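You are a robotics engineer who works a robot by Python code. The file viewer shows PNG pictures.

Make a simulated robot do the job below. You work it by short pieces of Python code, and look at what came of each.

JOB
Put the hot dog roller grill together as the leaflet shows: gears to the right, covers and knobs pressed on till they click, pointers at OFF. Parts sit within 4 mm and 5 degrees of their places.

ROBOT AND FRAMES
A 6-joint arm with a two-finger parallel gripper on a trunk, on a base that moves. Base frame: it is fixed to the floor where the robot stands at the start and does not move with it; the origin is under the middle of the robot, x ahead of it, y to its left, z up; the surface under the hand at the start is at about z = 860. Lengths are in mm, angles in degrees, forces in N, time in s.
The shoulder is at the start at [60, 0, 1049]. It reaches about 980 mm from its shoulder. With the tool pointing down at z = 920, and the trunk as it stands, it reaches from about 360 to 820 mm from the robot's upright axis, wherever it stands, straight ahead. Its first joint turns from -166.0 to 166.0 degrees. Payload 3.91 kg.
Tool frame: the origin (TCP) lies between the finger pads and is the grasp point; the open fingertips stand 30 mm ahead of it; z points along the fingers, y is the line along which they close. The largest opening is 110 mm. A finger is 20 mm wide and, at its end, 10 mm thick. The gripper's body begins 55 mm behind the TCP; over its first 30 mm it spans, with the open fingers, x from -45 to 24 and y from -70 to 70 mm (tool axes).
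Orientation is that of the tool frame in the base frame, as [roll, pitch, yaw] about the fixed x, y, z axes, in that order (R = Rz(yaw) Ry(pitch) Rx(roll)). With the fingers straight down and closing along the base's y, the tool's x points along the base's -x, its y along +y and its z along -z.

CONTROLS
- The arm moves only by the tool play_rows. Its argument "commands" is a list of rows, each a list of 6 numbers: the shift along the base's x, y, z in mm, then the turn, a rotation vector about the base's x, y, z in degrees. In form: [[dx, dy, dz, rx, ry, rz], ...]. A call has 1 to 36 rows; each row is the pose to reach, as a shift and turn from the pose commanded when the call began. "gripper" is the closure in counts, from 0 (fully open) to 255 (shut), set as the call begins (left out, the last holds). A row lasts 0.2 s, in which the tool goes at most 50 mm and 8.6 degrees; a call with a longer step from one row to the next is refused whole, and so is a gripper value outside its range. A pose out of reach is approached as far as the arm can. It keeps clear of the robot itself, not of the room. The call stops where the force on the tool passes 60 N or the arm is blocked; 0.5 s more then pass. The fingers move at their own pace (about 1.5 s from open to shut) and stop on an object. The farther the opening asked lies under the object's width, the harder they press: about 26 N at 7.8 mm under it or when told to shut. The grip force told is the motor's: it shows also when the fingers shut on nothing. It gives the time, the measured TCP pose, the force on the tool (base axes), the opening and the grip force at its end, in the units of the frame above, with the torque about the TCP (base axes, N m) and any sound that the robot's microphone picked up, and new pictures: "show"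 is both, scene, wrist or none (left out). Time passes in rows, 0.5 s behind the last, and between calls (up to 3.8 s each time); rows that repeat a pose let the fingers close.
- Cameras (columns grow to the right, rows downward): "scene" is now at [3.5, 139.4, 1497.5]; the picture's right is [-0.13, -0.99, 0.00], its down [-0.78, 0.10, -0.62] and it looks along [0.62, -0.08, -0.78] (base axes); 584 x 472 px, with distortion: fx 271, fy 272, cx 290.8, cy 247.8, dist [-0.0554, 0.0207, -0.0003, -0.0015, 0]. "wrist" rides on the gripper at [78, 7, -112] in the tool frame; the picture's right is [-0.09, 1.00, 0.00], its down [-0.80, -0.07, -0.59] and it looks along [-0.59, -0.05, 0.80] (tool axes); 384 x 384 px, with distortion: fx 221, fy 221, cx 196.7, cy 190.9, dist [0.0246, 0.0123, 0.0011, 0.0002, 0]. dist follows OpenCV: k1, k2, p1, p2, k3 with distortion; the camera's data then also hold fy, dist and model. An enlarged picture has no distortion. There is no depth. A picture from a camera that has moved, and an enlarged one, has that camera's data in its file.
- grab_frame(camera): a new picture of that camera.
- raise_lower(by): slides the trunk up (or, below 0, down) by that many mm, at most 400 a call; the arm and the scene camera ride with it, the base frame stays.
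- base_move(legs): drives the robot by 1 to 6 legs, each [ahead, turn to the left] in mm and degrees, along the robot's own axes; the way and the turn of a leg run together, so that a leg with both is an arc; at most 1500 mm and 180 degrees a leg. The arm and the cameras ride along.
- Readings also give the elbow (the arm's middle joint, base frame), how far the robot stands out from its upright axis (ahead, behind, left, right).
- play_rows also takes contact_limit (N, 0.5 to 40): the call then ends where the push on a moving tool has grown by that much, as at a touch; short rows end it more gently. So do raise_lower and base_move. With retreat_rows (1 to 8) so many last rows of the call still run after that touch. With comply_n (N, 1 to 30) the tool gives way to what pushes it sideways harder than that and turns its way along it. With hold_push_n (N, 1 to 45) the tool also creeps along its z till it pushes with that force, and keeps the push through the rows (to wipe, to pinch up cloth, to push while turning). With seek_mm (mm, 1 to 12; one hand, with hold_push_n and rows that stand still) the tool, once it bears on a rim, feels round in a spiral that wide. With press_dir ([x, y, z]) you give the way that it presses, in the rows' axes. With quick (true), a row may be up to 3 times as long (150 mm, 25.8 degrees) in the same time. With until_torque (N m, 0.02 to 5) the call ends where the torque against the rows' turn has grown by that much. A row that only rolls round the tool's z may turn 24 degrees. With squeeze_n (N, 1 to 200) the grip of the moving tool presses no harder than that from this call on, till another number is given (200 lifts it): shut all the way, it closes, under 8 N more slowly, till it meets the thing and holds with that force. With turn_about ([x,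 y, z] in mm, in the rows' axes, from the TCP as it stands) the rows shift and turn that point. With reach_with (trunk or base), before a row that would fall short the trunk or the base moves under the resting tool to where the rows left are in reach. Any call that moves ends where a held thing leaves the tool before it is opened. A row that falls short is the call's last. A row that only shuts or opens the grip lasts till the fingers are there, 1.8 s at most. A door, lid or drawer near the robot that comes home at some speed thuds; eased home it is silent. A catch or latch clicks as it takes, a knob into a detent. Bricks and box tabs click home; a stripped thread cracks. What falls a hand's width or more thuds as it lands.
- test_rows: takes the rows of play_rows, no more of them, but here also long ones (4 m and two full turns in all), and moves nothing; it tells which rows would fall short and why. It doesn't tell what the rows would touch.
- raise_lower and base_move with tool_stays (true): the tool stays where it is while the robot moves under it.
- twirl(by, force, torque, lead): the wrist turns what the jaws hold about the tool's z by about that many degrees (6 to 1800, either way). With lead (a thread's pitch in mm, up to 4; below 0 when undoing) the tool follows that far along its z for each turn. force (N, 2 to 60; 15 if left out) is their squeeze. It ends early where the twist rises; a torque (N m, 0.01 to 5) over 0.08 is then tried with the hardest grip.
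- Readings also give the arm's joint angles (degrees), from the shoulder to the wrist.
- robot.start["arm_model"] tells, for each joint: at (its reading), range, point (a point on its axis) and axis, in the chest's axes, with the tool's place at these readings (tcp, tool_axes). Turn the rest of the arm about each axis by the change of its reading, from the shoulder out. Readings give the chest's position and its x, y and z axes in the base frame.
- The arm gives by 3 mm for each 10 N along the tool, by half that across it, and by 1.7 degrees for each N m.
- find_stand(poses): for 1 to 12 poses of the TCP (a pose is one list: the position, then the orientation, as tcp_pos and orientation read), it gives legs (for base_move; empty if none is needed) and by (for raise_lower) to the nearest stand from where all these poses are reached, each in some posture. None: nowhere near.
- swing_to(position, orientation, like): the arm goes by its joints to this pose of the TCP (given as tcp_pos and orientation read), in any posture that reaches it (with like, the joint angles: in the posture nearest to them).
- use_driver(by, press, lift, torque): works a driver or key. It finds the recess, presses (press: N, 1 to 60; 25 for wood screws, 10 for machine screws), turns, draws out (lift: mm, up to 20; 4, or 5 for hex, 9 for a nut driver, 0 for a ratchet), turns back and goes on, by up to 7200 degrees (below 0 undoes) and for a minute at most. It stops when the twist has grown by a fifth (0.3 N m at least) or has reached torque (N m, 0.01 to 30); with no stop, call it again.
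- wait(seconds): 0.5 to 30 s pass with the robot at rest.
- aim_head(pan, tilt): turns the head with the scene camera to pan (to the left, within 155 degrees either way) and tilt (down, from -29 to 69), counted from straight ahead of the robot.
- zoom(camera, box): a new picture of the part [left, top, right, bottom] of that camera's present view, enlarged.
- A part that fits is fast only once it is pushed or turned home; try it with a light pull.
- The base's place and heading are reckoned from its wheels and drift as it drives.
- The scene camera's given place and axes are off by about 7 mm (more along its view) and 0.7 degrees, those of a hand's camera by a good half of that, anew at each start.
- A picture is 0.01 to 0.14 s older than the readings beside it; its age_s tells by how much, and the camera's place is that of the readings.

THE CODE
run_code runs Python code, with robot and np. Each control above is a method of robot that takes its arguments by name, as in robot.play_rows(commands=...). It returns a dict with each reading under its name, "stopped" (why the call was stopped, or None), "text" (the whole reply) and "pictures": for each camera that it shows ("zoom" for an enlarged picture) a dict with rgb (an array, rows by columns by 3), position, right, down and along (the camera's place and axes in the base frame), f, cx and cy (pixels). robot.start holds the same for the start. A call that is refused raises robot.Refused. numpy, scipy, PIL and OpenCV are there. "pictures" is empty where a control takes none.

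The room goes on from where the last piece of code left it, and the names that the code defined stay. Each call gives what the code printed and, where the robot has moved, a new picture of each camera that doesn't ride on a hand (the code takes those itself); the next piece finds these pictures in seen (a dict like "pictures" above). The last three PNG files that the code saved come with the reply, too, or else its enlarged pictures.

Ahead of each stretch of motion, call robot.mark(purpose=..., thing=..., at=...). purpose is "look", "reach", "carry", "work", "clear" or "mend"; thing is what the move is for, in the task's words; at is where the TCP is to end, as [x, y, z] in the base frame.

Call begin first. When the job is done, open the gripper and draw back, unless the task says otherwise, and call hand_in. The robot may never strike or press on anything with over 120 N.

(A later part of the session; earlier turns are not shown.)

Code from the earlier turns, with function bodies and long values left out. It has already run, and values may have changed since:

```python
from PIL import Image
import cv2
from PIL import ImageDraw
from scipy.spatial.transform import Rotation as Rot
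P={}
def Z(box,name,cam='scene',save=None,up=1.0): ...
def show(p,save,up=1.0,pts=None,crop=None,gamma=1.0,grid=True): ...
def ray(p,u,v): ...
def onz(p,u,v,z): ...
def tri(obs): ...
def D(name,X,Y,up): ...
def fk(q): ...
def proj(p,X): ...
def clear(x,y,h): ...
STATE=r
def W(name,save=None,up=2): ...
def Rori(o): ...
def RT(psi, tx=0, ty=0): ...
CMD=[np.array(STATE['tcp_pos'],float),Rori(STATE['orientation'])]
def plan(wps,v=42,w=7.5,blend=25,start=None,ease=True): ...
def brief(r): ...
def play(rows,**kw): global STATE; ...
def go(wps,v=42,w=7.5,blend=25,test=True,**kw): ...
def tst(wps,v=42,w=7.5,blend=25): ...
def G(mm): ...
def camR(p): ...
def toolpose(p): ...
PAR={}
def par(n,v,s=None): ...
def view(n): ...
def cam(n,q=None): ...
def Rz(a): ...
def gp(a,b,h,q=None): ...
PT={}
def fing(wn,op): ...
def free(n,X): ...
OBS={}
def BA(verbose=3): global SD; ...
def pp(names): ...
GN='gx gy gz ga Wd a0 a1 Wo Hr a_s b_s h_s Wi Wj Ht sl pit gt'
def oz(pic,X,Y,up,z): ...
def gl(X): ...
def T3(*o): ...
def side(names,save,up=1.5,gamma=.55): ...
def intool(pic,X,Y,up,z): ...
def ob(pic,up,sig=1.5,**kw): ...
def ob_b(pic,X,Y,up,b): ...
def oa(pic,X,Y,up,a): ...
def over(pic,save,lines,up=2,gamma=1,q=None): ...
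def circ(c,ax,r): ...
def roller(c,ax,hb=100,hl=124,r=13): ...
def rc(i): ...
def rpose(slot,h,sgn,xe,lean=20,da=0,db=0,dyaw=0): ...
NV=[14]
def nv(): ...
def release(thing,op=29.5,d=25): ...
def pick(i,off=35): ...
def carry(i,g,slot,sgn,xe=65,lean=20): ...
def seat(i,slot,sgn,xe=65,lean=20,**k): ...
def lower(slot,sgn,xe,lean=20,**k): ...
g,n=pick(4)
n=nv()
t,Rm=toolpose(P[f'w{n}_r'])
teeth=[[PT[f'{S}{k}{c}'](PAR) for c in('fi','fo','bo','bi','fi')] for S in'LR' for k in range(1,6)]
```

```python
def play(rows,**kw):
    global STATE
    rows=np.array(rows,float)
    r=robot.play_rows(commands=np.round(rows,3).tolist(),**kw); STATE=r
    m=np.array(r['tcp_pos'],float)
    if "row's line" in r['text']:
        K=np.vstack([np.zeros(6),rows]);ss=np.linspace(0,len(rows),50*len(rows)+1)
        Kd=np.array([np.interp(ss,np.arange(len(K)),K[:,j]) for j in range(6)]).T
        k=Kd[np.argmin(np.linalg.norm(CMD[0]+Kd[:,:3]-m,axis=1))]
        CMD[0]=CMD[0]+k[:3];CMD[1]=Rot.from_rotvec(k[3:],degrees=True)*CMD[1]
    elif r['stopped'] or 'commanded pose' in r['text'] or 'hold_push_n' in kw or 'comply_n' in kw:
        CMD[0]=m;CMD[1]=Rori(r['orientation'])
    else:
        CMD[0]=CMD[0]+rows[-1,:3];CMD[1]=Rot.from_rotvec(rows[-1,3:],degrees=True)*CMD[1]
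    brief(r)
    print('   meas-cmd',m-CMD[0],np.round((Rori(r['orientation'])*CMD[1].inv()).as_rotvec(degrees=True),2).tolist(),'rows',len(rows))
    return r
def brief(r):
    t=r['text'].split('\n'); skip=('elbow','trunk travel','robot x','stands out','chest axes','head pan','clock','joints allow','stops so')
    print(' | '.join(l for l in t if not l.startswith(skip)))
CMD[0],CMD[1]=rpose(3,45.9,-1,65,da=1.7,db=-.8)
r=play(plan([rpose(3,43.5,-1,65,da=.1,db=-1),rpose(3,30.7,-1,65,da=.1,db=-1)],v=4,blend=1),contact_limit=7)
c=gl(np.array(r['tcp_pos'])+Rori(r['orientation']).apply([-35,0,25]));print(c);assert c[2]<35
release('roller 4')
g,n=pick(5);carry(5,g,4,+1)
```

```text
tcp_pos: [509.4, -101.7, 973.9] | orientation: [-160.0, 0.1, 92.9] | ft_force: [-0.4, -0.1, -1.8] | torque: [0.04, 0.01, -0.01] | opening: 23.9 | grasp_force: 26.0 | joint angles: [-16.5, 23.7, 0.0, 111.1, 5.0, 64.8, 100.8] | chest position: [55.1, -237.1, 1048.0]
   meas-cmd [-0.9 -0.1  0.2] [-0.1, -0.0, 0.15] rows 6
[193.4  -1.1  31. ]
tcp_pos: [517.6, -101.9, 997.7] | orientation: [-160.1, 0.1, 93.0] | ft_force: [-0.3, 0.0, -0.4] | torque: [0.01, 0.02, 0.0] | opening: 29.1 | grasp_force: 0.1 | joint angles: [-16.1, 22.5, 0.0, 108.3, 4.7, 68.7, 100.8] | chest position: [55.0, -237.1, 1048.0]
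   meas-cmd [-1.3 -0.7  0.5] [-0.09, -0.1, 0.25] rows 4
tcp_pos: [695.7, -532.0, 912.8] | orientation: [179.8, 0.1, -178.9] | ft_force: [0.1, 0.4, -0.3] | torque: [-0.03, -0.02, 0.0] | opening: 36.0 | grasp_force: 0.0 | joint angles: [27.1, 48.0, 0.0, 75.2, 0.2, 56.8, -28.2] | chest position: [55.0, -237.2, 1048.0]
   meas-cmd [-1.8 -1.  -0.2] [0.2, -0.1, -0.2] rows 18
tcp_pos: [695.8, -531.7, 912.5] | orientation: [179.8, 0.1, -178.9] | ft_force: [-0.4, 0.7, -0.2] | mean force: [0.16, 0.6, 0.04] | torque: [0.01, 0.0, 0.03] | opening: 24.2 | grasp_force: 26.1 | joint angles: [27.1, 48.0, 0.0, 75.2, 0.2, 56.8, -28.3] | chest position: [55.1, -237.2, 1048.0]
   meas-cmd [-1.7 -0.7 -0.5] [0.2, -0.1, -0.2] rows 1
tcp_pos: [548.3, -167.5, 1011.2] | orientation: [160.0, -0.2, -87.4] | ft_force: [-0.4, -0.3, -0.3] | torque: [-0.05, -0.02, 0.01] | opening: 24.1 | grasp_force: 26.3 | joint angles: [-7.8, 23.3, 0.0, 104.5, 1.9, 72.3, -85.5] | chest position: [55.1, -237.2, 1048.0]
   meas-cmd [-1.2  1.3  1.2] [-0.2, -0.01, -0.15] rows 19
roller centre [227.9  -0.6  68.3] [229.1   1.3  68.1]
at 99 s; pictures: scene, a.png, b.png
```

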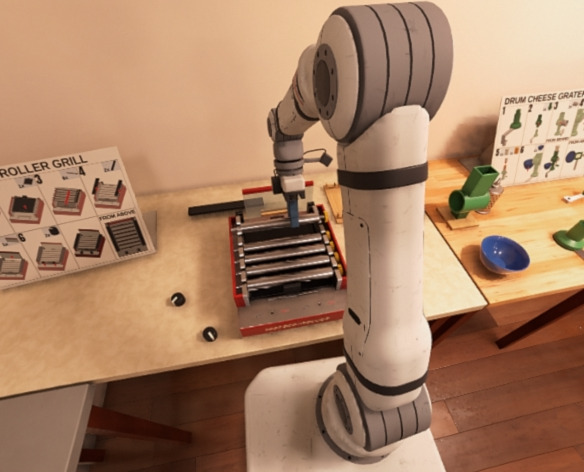

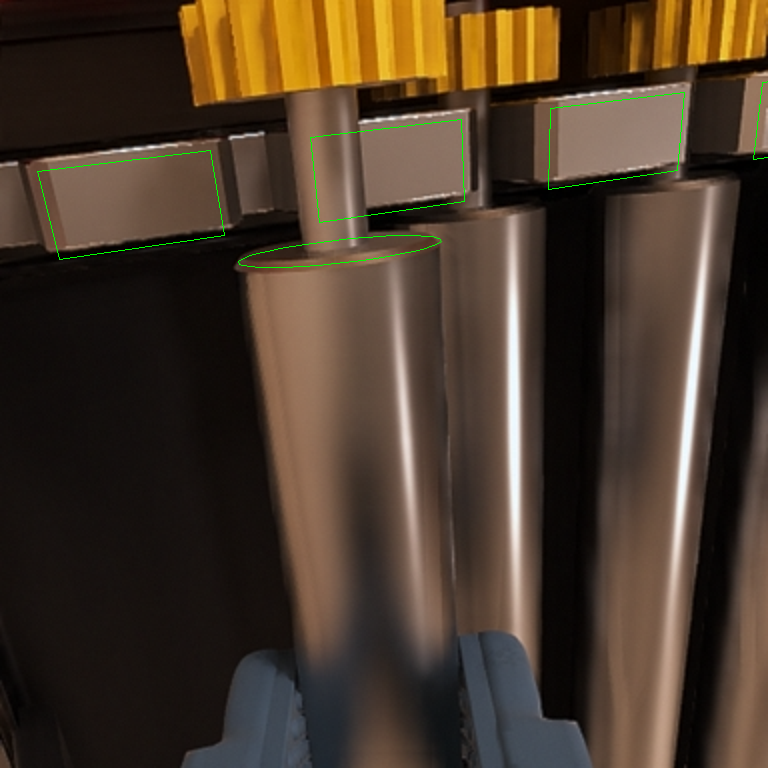

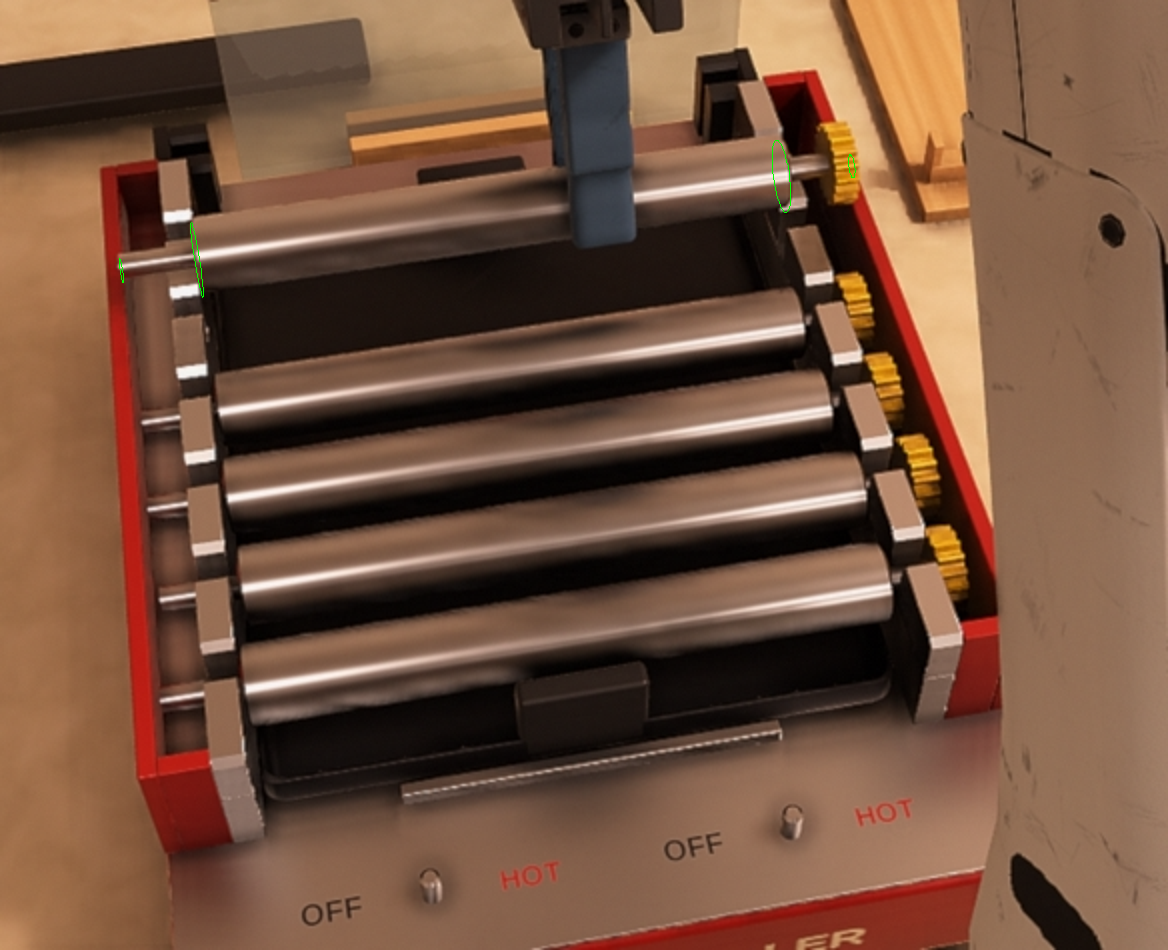

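```python
def lower(slot,sgn,xe,lean=20,**k):
    return play(plan([rpose(slot,62,sgn,xe,lean,**k),rpose(slot,30.5,sgn,xe,lean,**k)],v=5,blend=2),contact_limit=7)
seat(5,4,1,da=.2,db=0,dyaw=.3)
g,n=pick(6,36);carry(6,g,5,-1,xe=64)
Z([222,165,342,262],f's{NV[0]}_g');over(f's{NV[0]}_g','b.png',roller(gp(PAR['sl']+5*PAR['pit'],0,67),Rz(PAR['ga'])[:,1],100,125,12.5),2)
```

```text
tcp_pos: [548.7, -169.3, 973.8] | orientation: [159.9, -0.1, -87.1] | ft_force: [-0.2, 0.2, -0.9] | torque: [-0.05, 0.0, -0.03] | opening: 24.1 | grasp_force: 26.3 | joint angles: [-7.8, 26.5, 0.0, 106.3, 1.8, 67.2, -85.9] | chest position: [55.1, -237.1, 1048.0]
   meas-cmd [-1.2 -0.5  0.3] [-0.11, 0.09, -0.15] rows 10
seated centre [229.2  -0.5  30.8]
tcp_pos: [555.5, -168.5, 997.1] | orientation: [159.9, -0.1, -87.1] | ft_force: [-0.1, 0.5, 0.6] | torque: [-0.02, -0.03, -0.02] | opening: 28.9 | grasp_force: 0.1 | joint angles: [-7.8, 25.5, 0.0, 103.7, 1.7, 70.9, -85.8] | chest position: [54.9, -237.1, 1048.0]
   meas-cmd [-2.9 -0.2  0.1] [-0.11, 0.09, -0.15] rows 4
tcp_pos: [697.2, -575.8, 914.1] | orientation: [179.9, 0.2, -178.9] | ft_force: [0.2, 0.5, -0.7] | torque: [0.0, 0.03, -0.01] | opening: 36.2 | grasp_force: 0.0 | joint angles: [30.5, 51.1, 0.0, 68.8, 0.1, 60.1, -31.6] | chest position: [55.0, -237.2, 1048.0]
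   meas-cmd [-0.2  1.1  1.1] [0.1, -0.2, -0.2] rows 18
tcp_pos: [697.0, -576.0, 913.8] | orientation: [-180.0, 0.2, -178.9] | ft_force: [0.5, -0.3, 0.9] | mean force: [-0.17, -0.03, 0.55] | torque: [-0.02, -0.03, -0.04] | opening: 24.1 | grasp_force: 26.2 | joint angles: [30.5, 51.1, 0.0, 68.8, 0.1, 60.0, -31.6] | chest position: [55.1, -237.2, 1048.0]
   meas-cmd [-0.4  0.9  0.8] [0.0, -0.2, -0.2] rows 1
tcp_pos: [583.0, -95.2, 1010.5] | orientation: [-160.3, 0.2, 92.7] | ft_force: [-0.2, -0.9, -1.4] | torque: [0.05, -0.04, 0.0] | opening: 24.1 | grasp_force: 26.0 | joint angles: [-14.9, 29.2, 0.0, 95.0, 4.0, 75.3, 100.6] | chest position: [55.1, -237.2, 1048.0]
   meas-cmd [0.9 1.  0.5] [-0.19, -0.31, -0.05] rows 19
roller centre [267.7   0.9  66.7] [267.2   0.9  67.6]
at 112 s; pictures: scene, a.png, b.png
```

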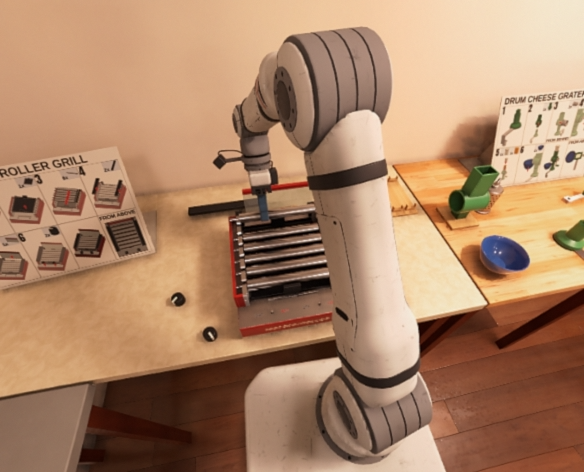

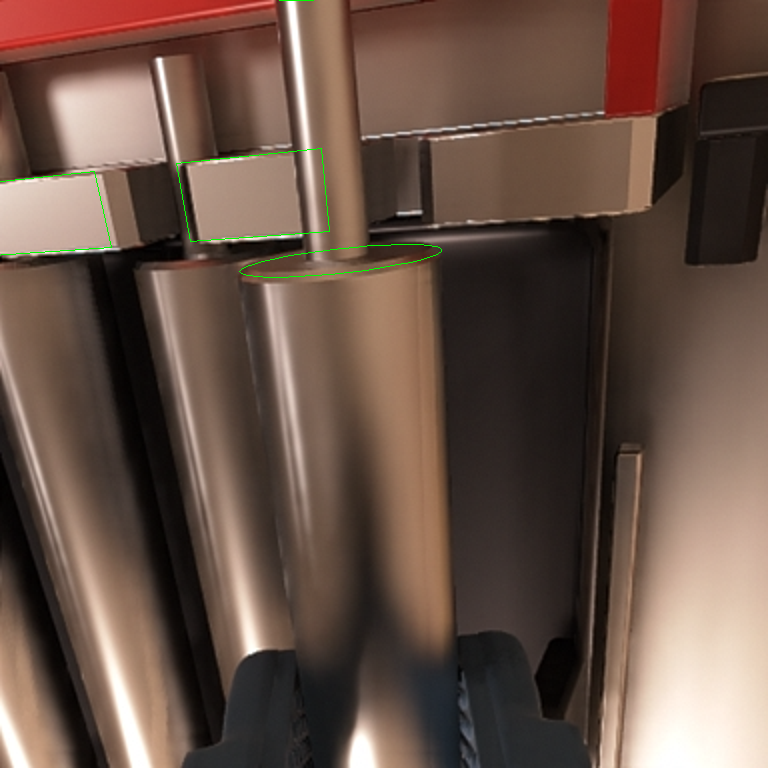

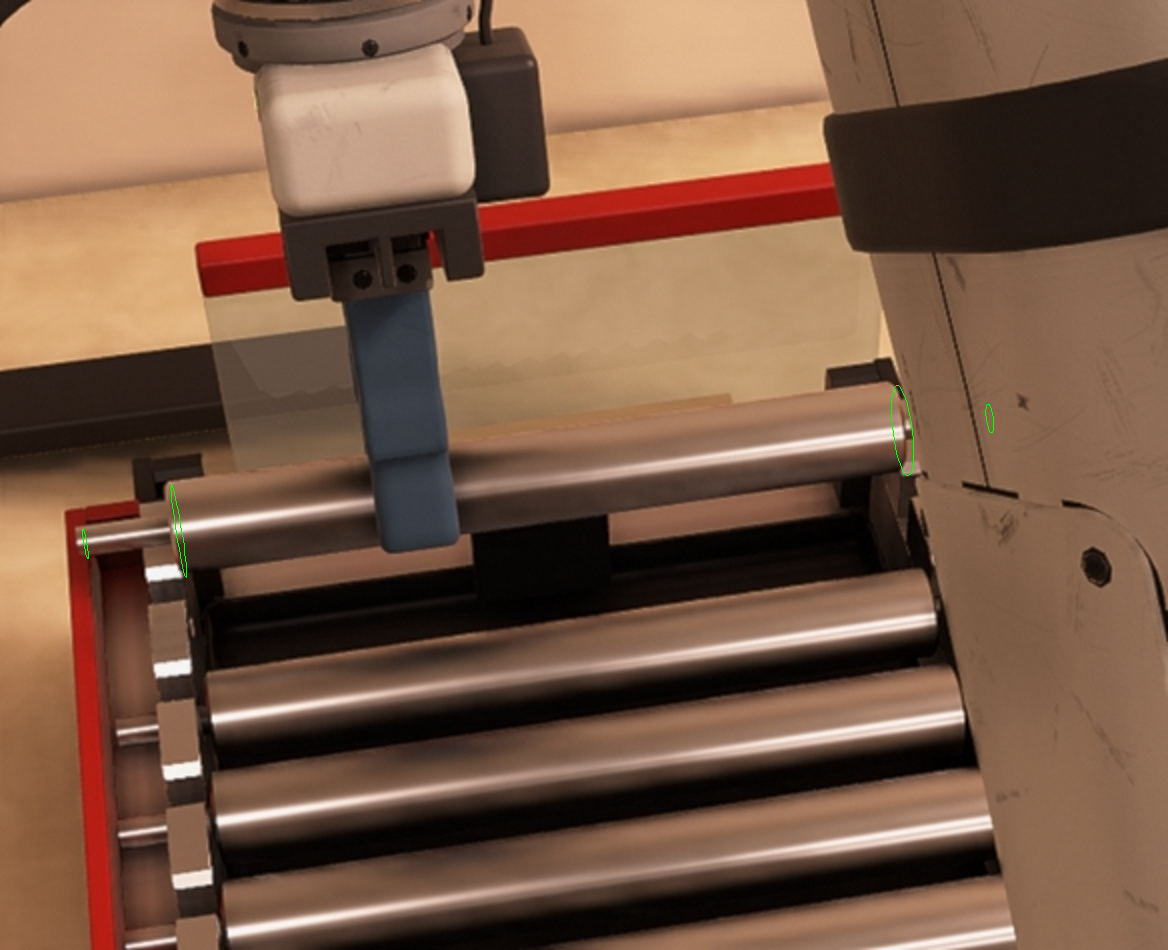

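```python
n=NV[0];print(n)
Z([240,0,350,110],f'w{n}_hold','wrist');show(P[f'w{n}_hold'],'a.png',2.5,gamma=.55)
seat(6,5,-1,xe=64,da=-.6,db=-.7)
n=nv();W(f'w{n}');Z([240,0,350,110],f'w{n}_hold','wrist');show(P[f'w{n}'],'b.png',2)
show(P['s2_cov1'],'c.png',2,gamma=.55)
```

```text
25
tcp_pos: [580.9, -96.8, 974.3] | orientation: [-160.3, 0.2, 92.8] | ft_force: [0.5, -0.1, 0.7] | torque: [0.2, 0.01, 0.0] | opening: 24.1 | grasp_force: 26.2 | joint angles: [-14.8, 31.7, 0.0, 97.1, 4.1, 70.7, 100.1] | chest position: [55.1, -237.2, 1048.1]
   meas-cmd [-0.6  0.1  0.8] [-0.19, -0.31, 0.05] rows 10
seated centre [265.1  -0.7  31.4]
tcp_pos: [589.5, -97.5, 996.0] | orientation: [-160.2, 0.2, 92.8] | ft_force: [-0.1, 0.5, 1.0] | torque: [0.0, -0.02, -0.01] | opening: 29.1 | grasp_force: 0.0 | joint angles: [-14.5, 30.9, 0.0, 94.4, 3.9, 74.3, 100.1] | chest position: [55.1, -237.1, 1048.0]
   meas-cmd [-0.6 -1.  -1. ] [-0.19, -0.21, 0.05] rows 4
at 116 s; pictures: scene, a.png, b.png, c.png
```

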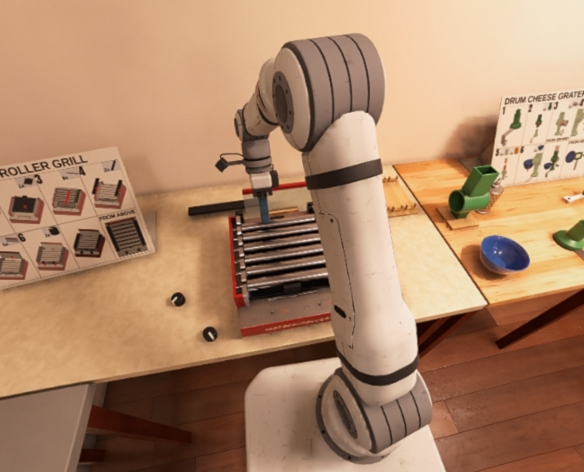

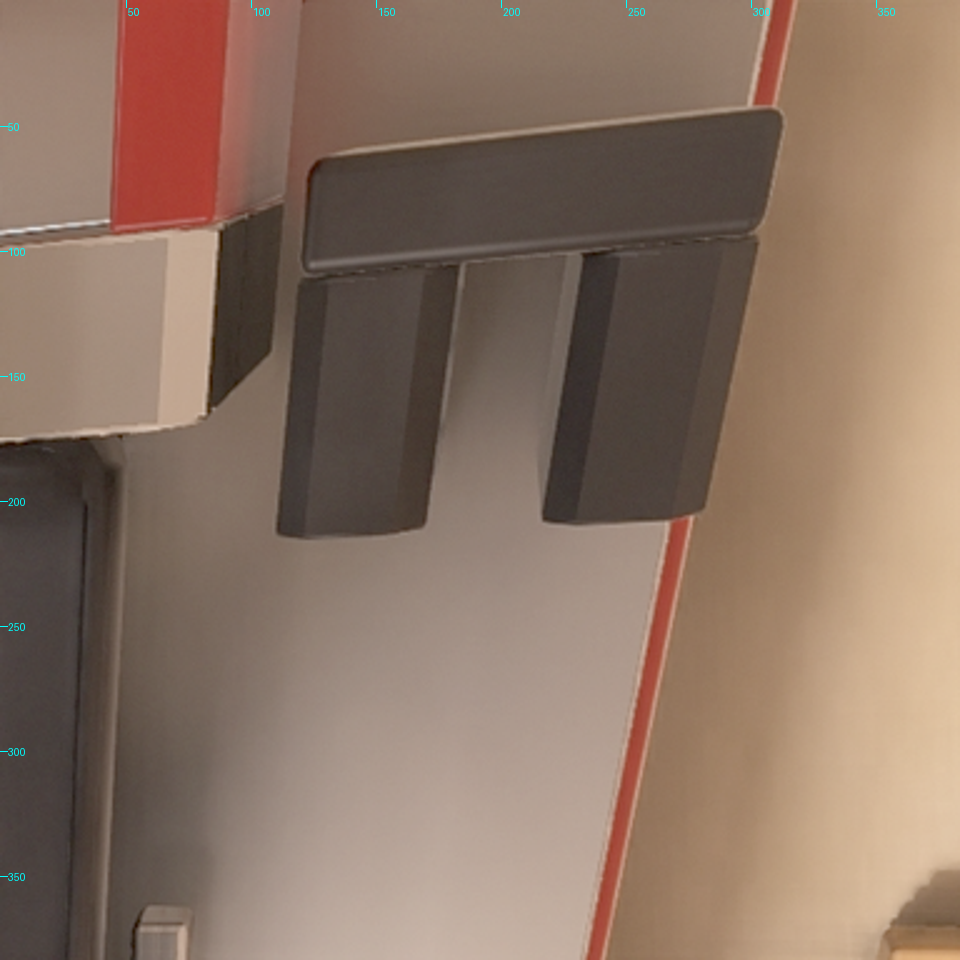

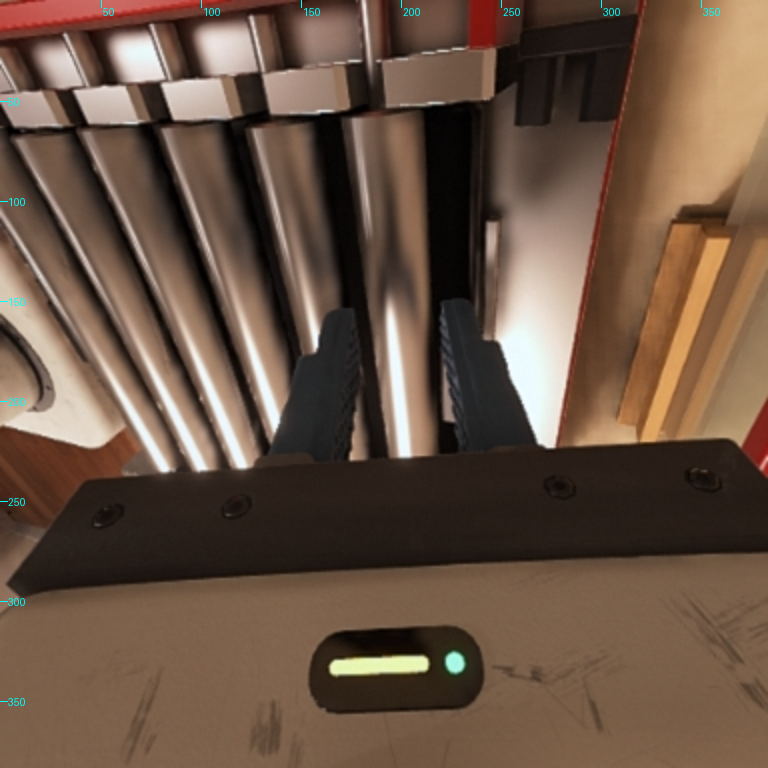

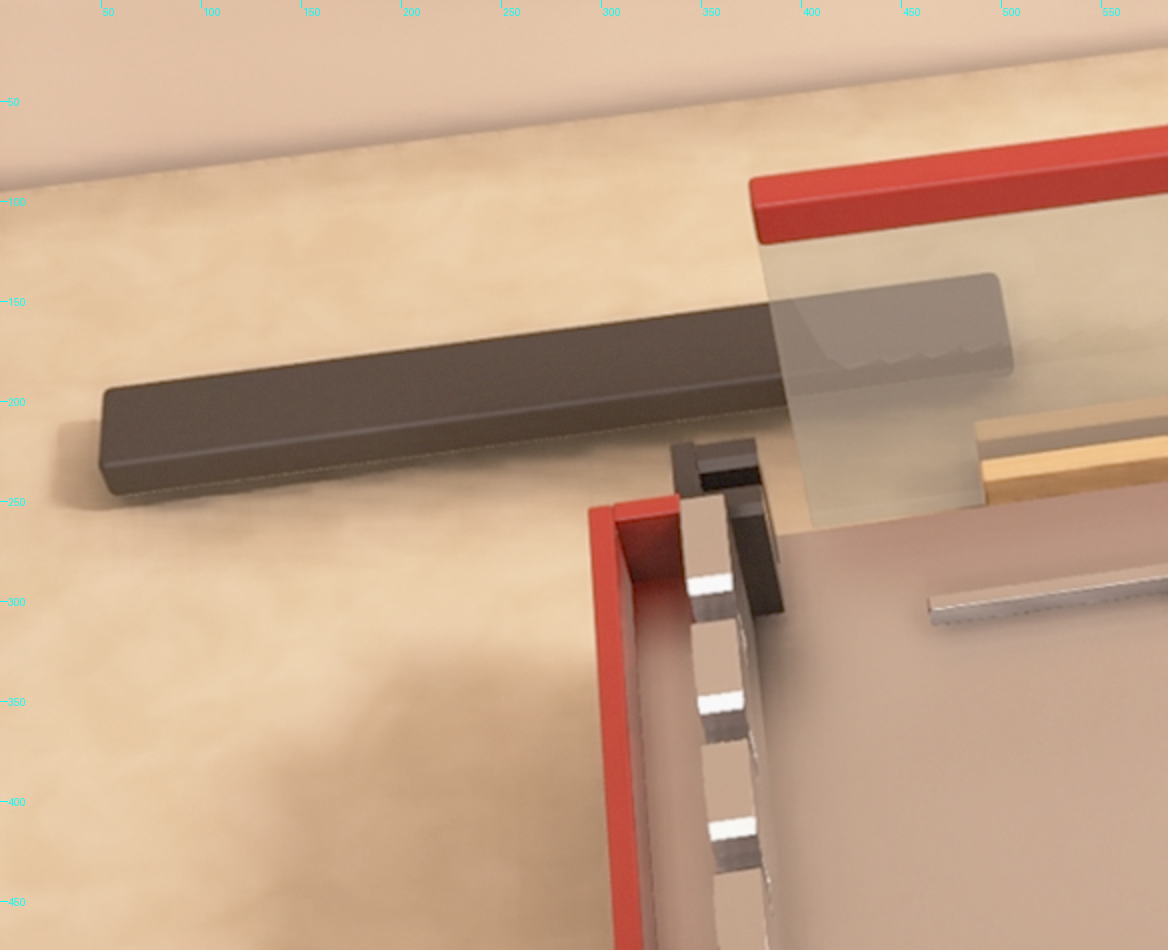

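```python
for n,v in dict(cL=124,cW=15,czt=876,czb=864,c1x=760,c1y=40,c1a=92,c2x=460,c2y=-400,c2a=2).items():par(n,v,50)
for c in'12':
    for sx,nx in((1,'p'),(-1,'m')):
        for sy,ny in((1,'p'),(-1,'m')):
            for zz in'tb':
                PT[f'c{c}{nx}{ny}{zz}']=lambda q,c=c,sx=sx,sy=sy,zz=zz:Rz(q[f'c{c}a'])@np.array([sx*q['cL'],sy*q['cW'],0])+[q[f'c{c}x'],q[f'c{c}y'],q['cz'+zz]]
ob('s2_cov1',2,3,c1pmt=(104,389),c1ppt=(100,466),c1ppb=(112,496),c1mmt=(997,272),c1mpb=(1014,373))
ob('s0_cov1',2,3,c1pmt=(118,410),c1ppb=(135,511),c1mmt=(938,298),c1mpb=(965,393))
ob('s2_cov2',2,3,c2ppt=(305,77),c2pmt=(413,60),c2mpt=(677,867),c2mmt=(805,845),c2mpb=(665,895),c2mmb=(790,873),c2ppb=(298,102))
ob('w2_cov2',2.5,3,c2mmt=(214,165),c2mpt=(314,148),c2pmt=(208,816),c2ppt=(282,807))
ob('w3_rol',2.5,3,c2pmt=(446,422),c2ppt=(543,411),c2ppb=(559,389))
BA(5);pp('cL cW czt czb c1x c1y c1a c2x c2y c2a')
u,v=128,236
Z([100,208,156,264],'l8',save='a.png',up=2)
Z([68,220,112,264],'l7',save='b.png',up=2)
Z([88,150,128,210],'l4b',save='c.png',up=2)
```

```text
cost 206 532
w_front {'FL': [5.2, 1.2]}
w2_cov2 {'FR': [5.4, 0.8]}
cL=124.12±0.26, cW=15.56±0.23, czt=878.18±0.98, czb=866.84±1.03, c1x=752.14±1.06, c1y=27.13±0.44, c1a=92.84±0.21, c2x=450.34±0.62, c2y=-399.42±0.45, c2a=2.75±0.13
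at 116 s; pictures: a.png, b.png, c.png
```

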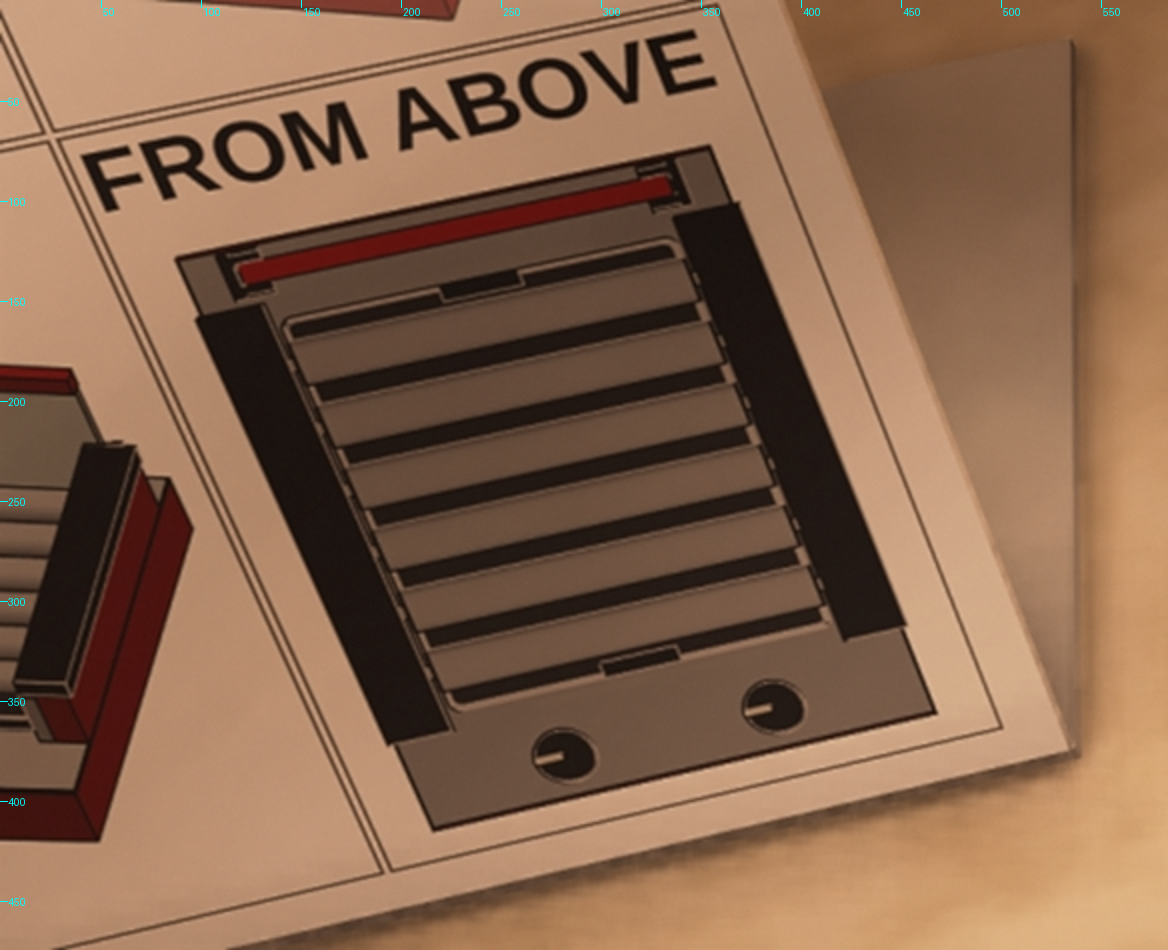

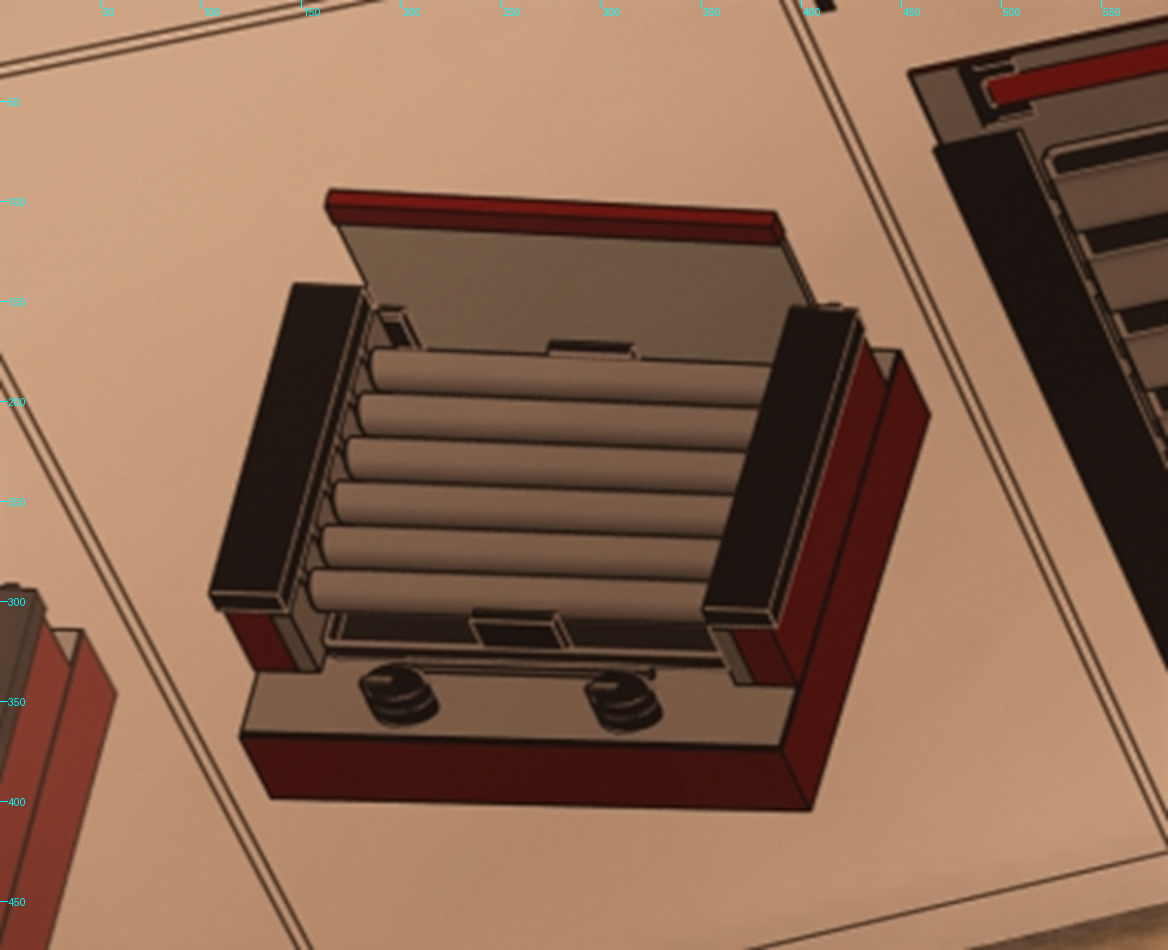

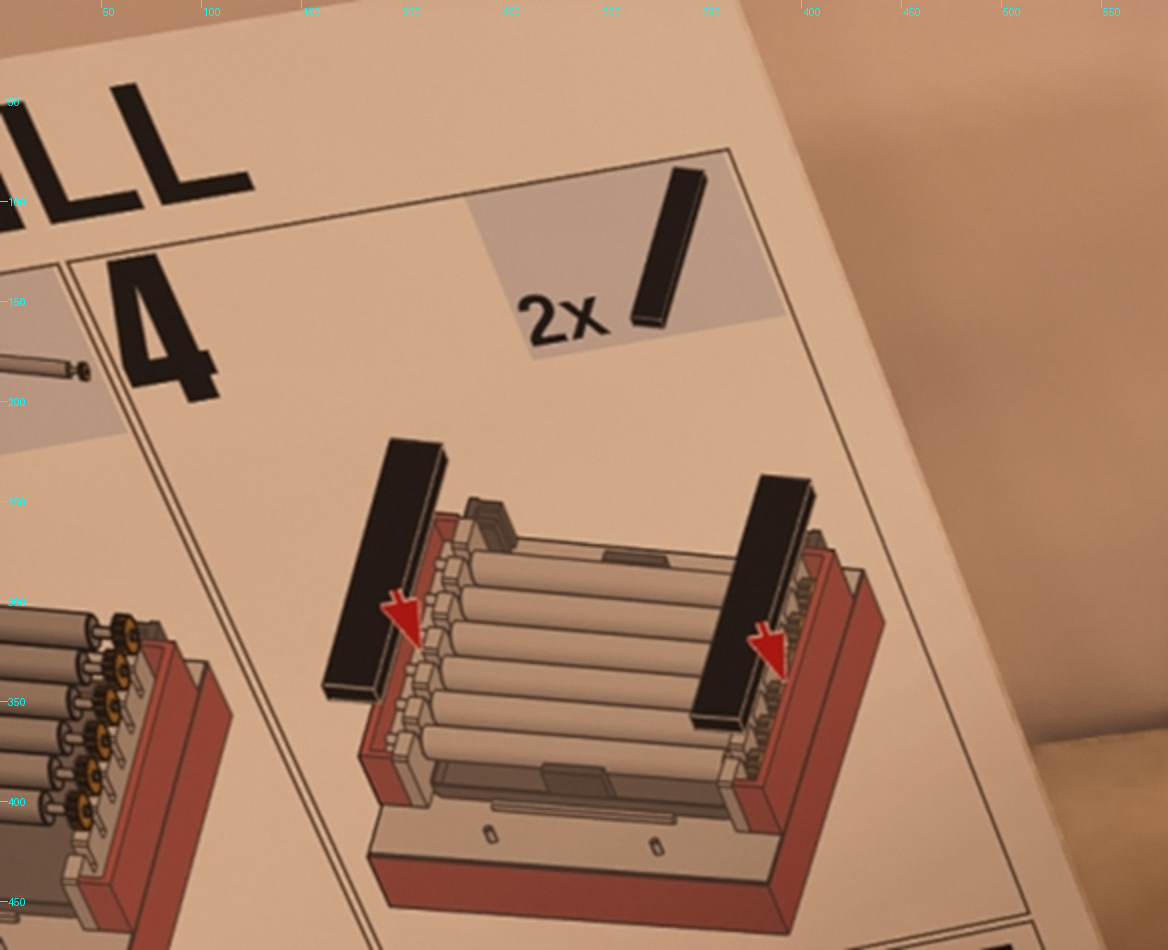

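```python
ob('w25_hold',2.5,3,hA=(303,274),hB=(762,232),hC=(786,106))
ob('s2_cov1',2,2,hC=(671,444))
ob('s0_cov1',2,2,hC=(776,424))
ob('w25_r',2,2,L4bo=(96,174),L4bi=(110,247),L5fo=(180,163),L5fi=(191,241),L6fo=(430,138),L6fi=(432,226))
gz=PAR['gz']
print('deck back',gl(oz('w25_hold',586,958,2.5,gz)),gl(oz('s2_gB',500,397,2,gz)))
X,e=T3(('w25_hold',786,106,2.5),('s2_cov1',671,444,2),('s0_cov1',776,424,2));print(gl(X),e)
for xy in[(303,274),(762,232),(786,106),(462,265),(583,254),(427,524),(542,519),(427,268),(618,252),(165,238),(219,231)]:print(xy,gl(oz('w25_hold',*xy,2.5,X[2])))
Ld=gl(oz('s2_gB',500,397,2,gz))[0]
src=np.float32([(176,258),(711,146),(937,714),(433,832)])/2-.5
s=3;dst=np.float32([((150-b)*s,(345-a)*s) for a,b in[(Ld+.5,132),(Ld+.5,-132),(-.5,-132),(-.5,132)]])
im=cv2.warpPerspective(P['l8']['rgb'],cv2.getPerspectiveTransform(src,dst),(300*s,355*s),flags=cv2.INTER_CUBIC)
im=Image.fromarray((255*(im/255.)**.7).astype(np.uint8));d=ImageDraw.Draw(im)
for b in(102,132,135,-102,-132,-135):
    for a in(45,170,305): d.line([(150-b)*s,(345-a-4)*s,(150-b)*s,(345-a+4)*s],fill=(0,255,0))
for a in(51.2,299.6):
    for b in(140,-140):d.line([(150-b-4)*s,(345-a)*s,(150-b+4)*s,(345-a)*s],fill=(0,255,0))
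im.save('a.png')
show(P['s1_cov2'],'b.png',2,gamma=.5);show(P['s1_cov1'],'c.png',2,gamma=.5)
```

```text
deck back [333.5  55.5   0. ] [331.1   7.2   0. ]
[332.4 114.2  33.6] [0.2, 0.2, 0.4]
(303, 274) [306.7 108.5  33.6]
(762, 232) [332.5 108.4  33.6]
(786, 106) [332.4 114.3  33.6]
(462, 265) [316.1 108.2  33.6]
(583, 254) [322.9 108.2  33.6]
(427, 524) [316.   94.2  33.6]
(542, 519) [323.   94.1  33.6]
(427, 268) [314.1 108.2  33.6]
(618, 252) [324.9 108.1  33.6]
(165, 238) [298.  111.   33.6]
(219, 231) [301.3 111.1  33.6]
at 116 s; pictures: a.png, b.png, c.png
```

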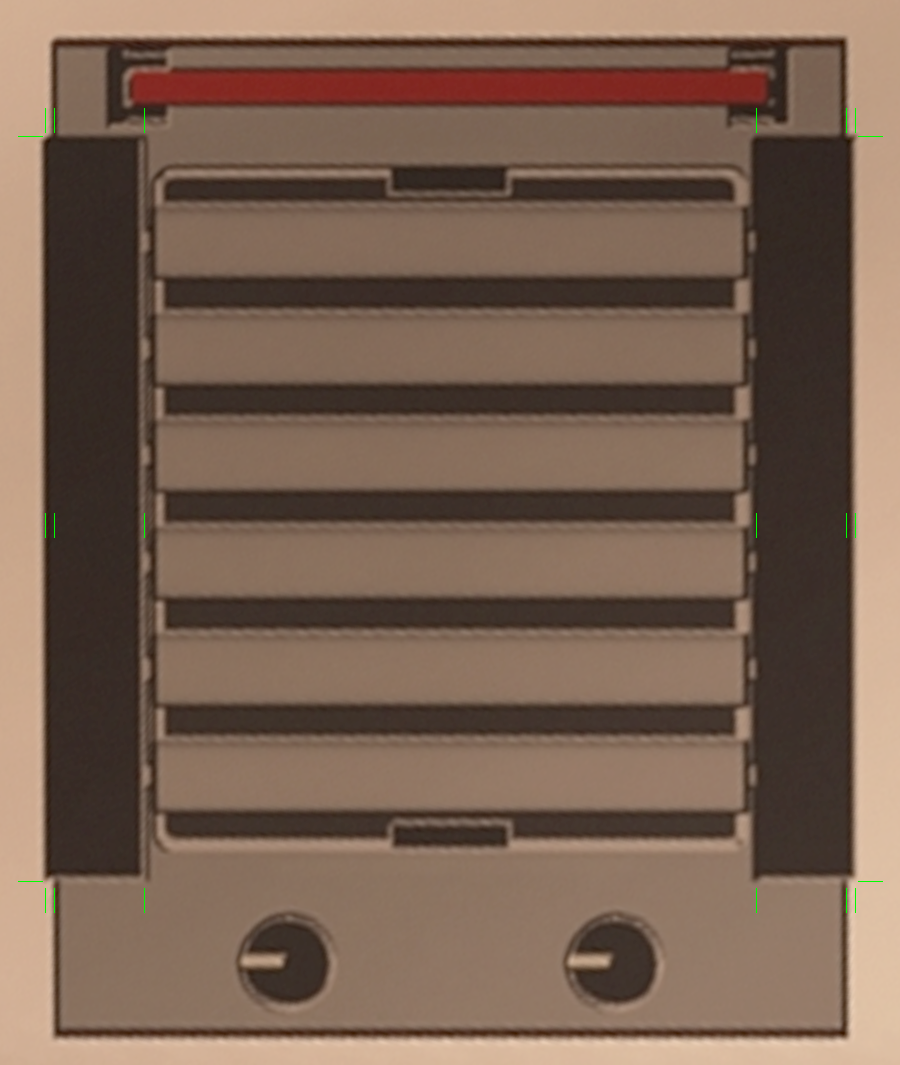

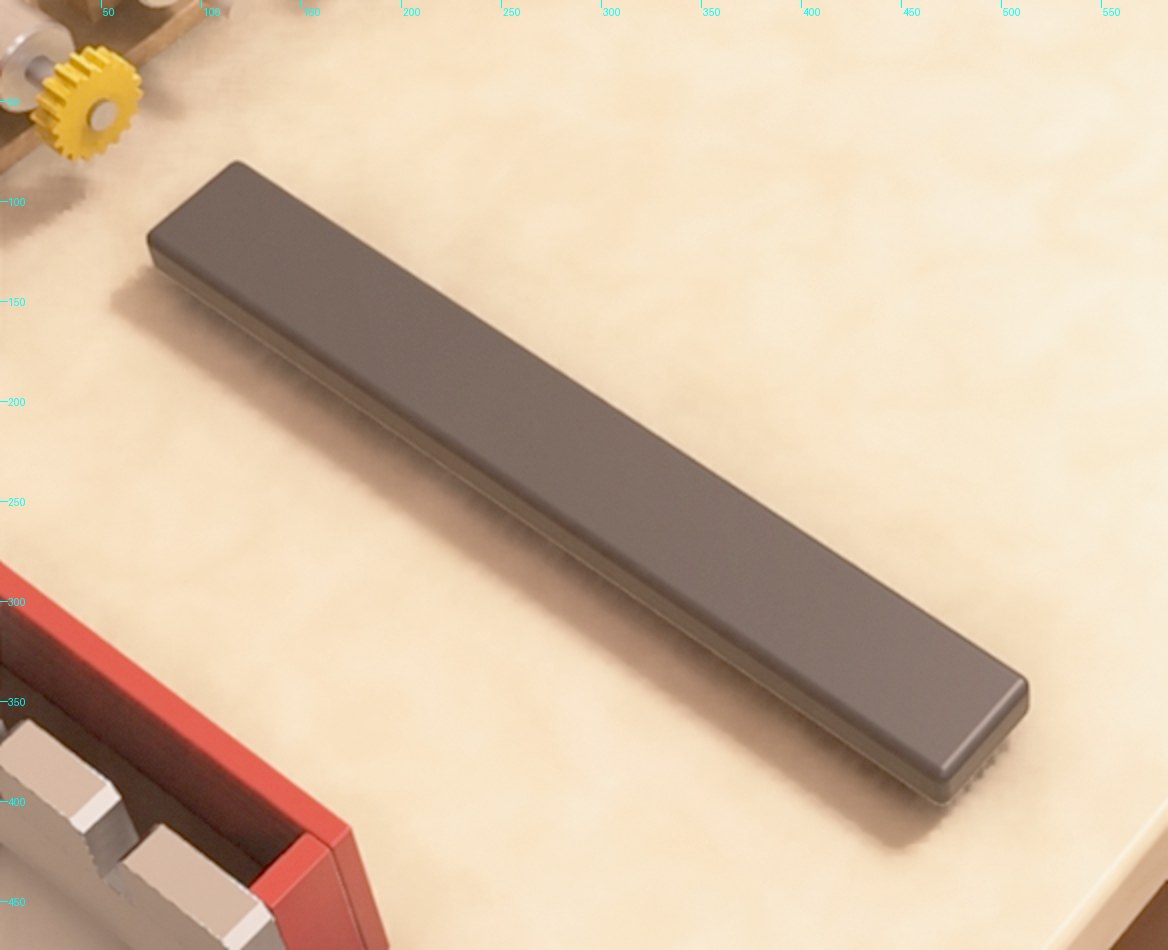

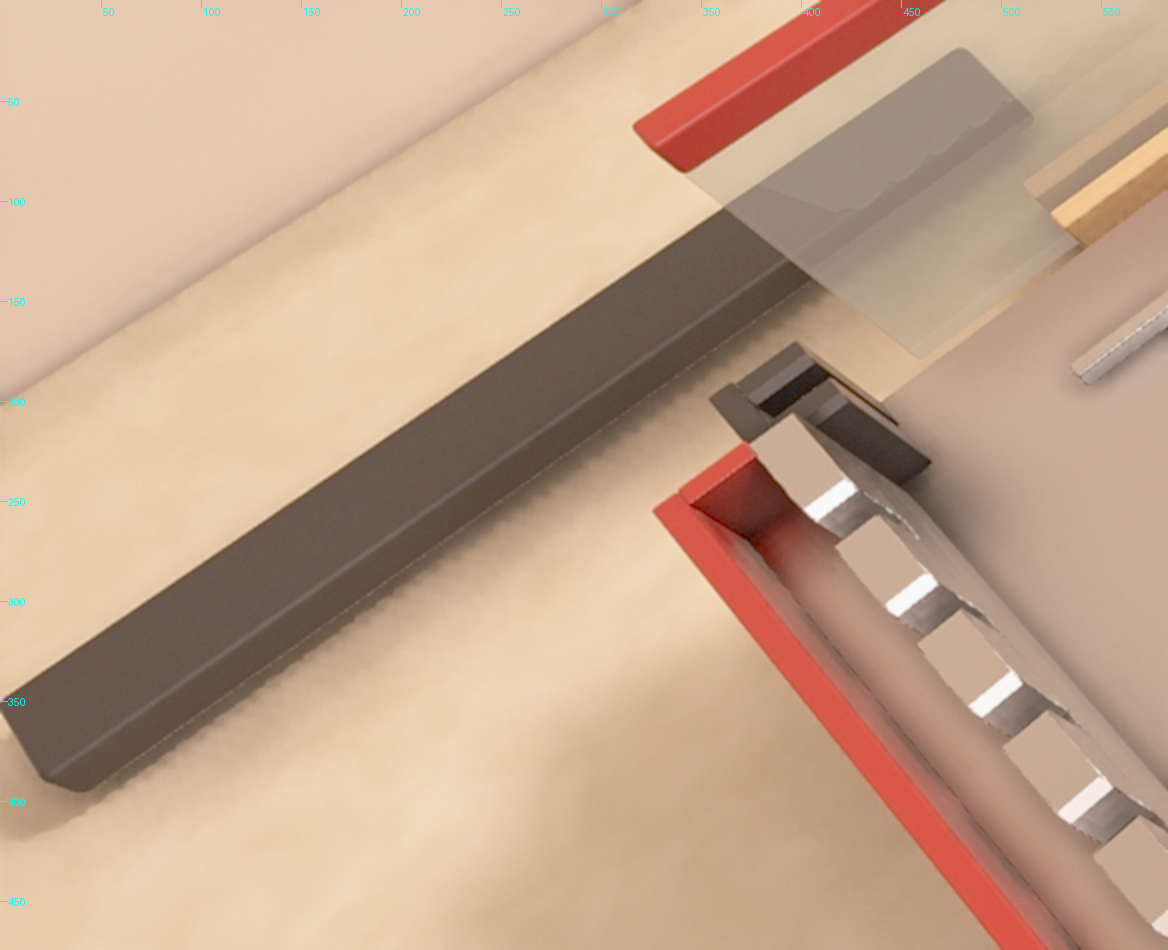

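```python
for k in('hA','hB'):
    del OBS['w25_hold'][k]
BA(5);pp(GN);print(gl(PT['hC'](PAR)))
c=np.array([PAR['c1x'],PAR['c1y'],899.]);R1=RT(PAR['c1a']-180)
robot.mark(purpose='reach',thing='left cover',at=list(c))
wp=[([610,-85,1050],None),([c[0]-10,c[1]+5,1050],R1),([c[0]+1,c[1],985],R1)]
tst(wp+[(c,R1)])
go(wp,blend=50,gripper=G(50))
n=nv();W(f'w{n}');show(P[f'w{n}'],'a.png',2.5,gamma=.6);Z([140,130,260,250],f'w{n}_c','wrist');show(P[f'w{n}_c'],'b.png',2.5,gamma=.6);Z([130,0,250,120],f'w{n}_c2','wrist');show(P[f'w{n}_c2'],'c.png',2.5,gamma=.6);print(n,toolpose(P[f'w{n}'])[0])
```

```text
cost 222 550
w_front {'FL': [5.2, 1.2]}
w2_cov2 {'FR': [5.4, 0.7]}
gx=309.65±0.33, gy=-145.33±0.16, gz=919.31±0.64, ga=2.76±0.04, Wd=131.57±0.16, a0=51.14±0.15, a1=299.69±0.39, Wo=132.30±0.12, Hr=47.89±0.27, a_s=22.94±0.15, b_s=55.12±0.08, h_s=11.07±0.32, Wi=102.25±0.09, Wj=111.87±0.10, Ht=47.96±0.28, sl=85.90±0.18, pit=36.05±0.04, gt=7.00±0.05
[331.2 114.3  34.7]
every row is in reach
tcp_pos: [751.8, 27.4, 985.8] | orientation: [180.0, 0.1, 92.9] | ft_force: [-1.1, -0.4, 0.1] | torque: [-0.01, -0.02, 0.01] | opening: 50.2 | grasp_force: 0.1 | joint angles: [-22.3, 49.3, 0.0, 60.5, -0.1, 70.3, 109.7] | chest position: [55.1, -237.1, 1048.0]
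   meas-cmd [-1.7  0.2  0.8] [-0.1, -0.01, 0.06] rows 9
27 [751.6  28.  985.2]
at 118 s; pictures: scene, a.png, b.png, c.png
```

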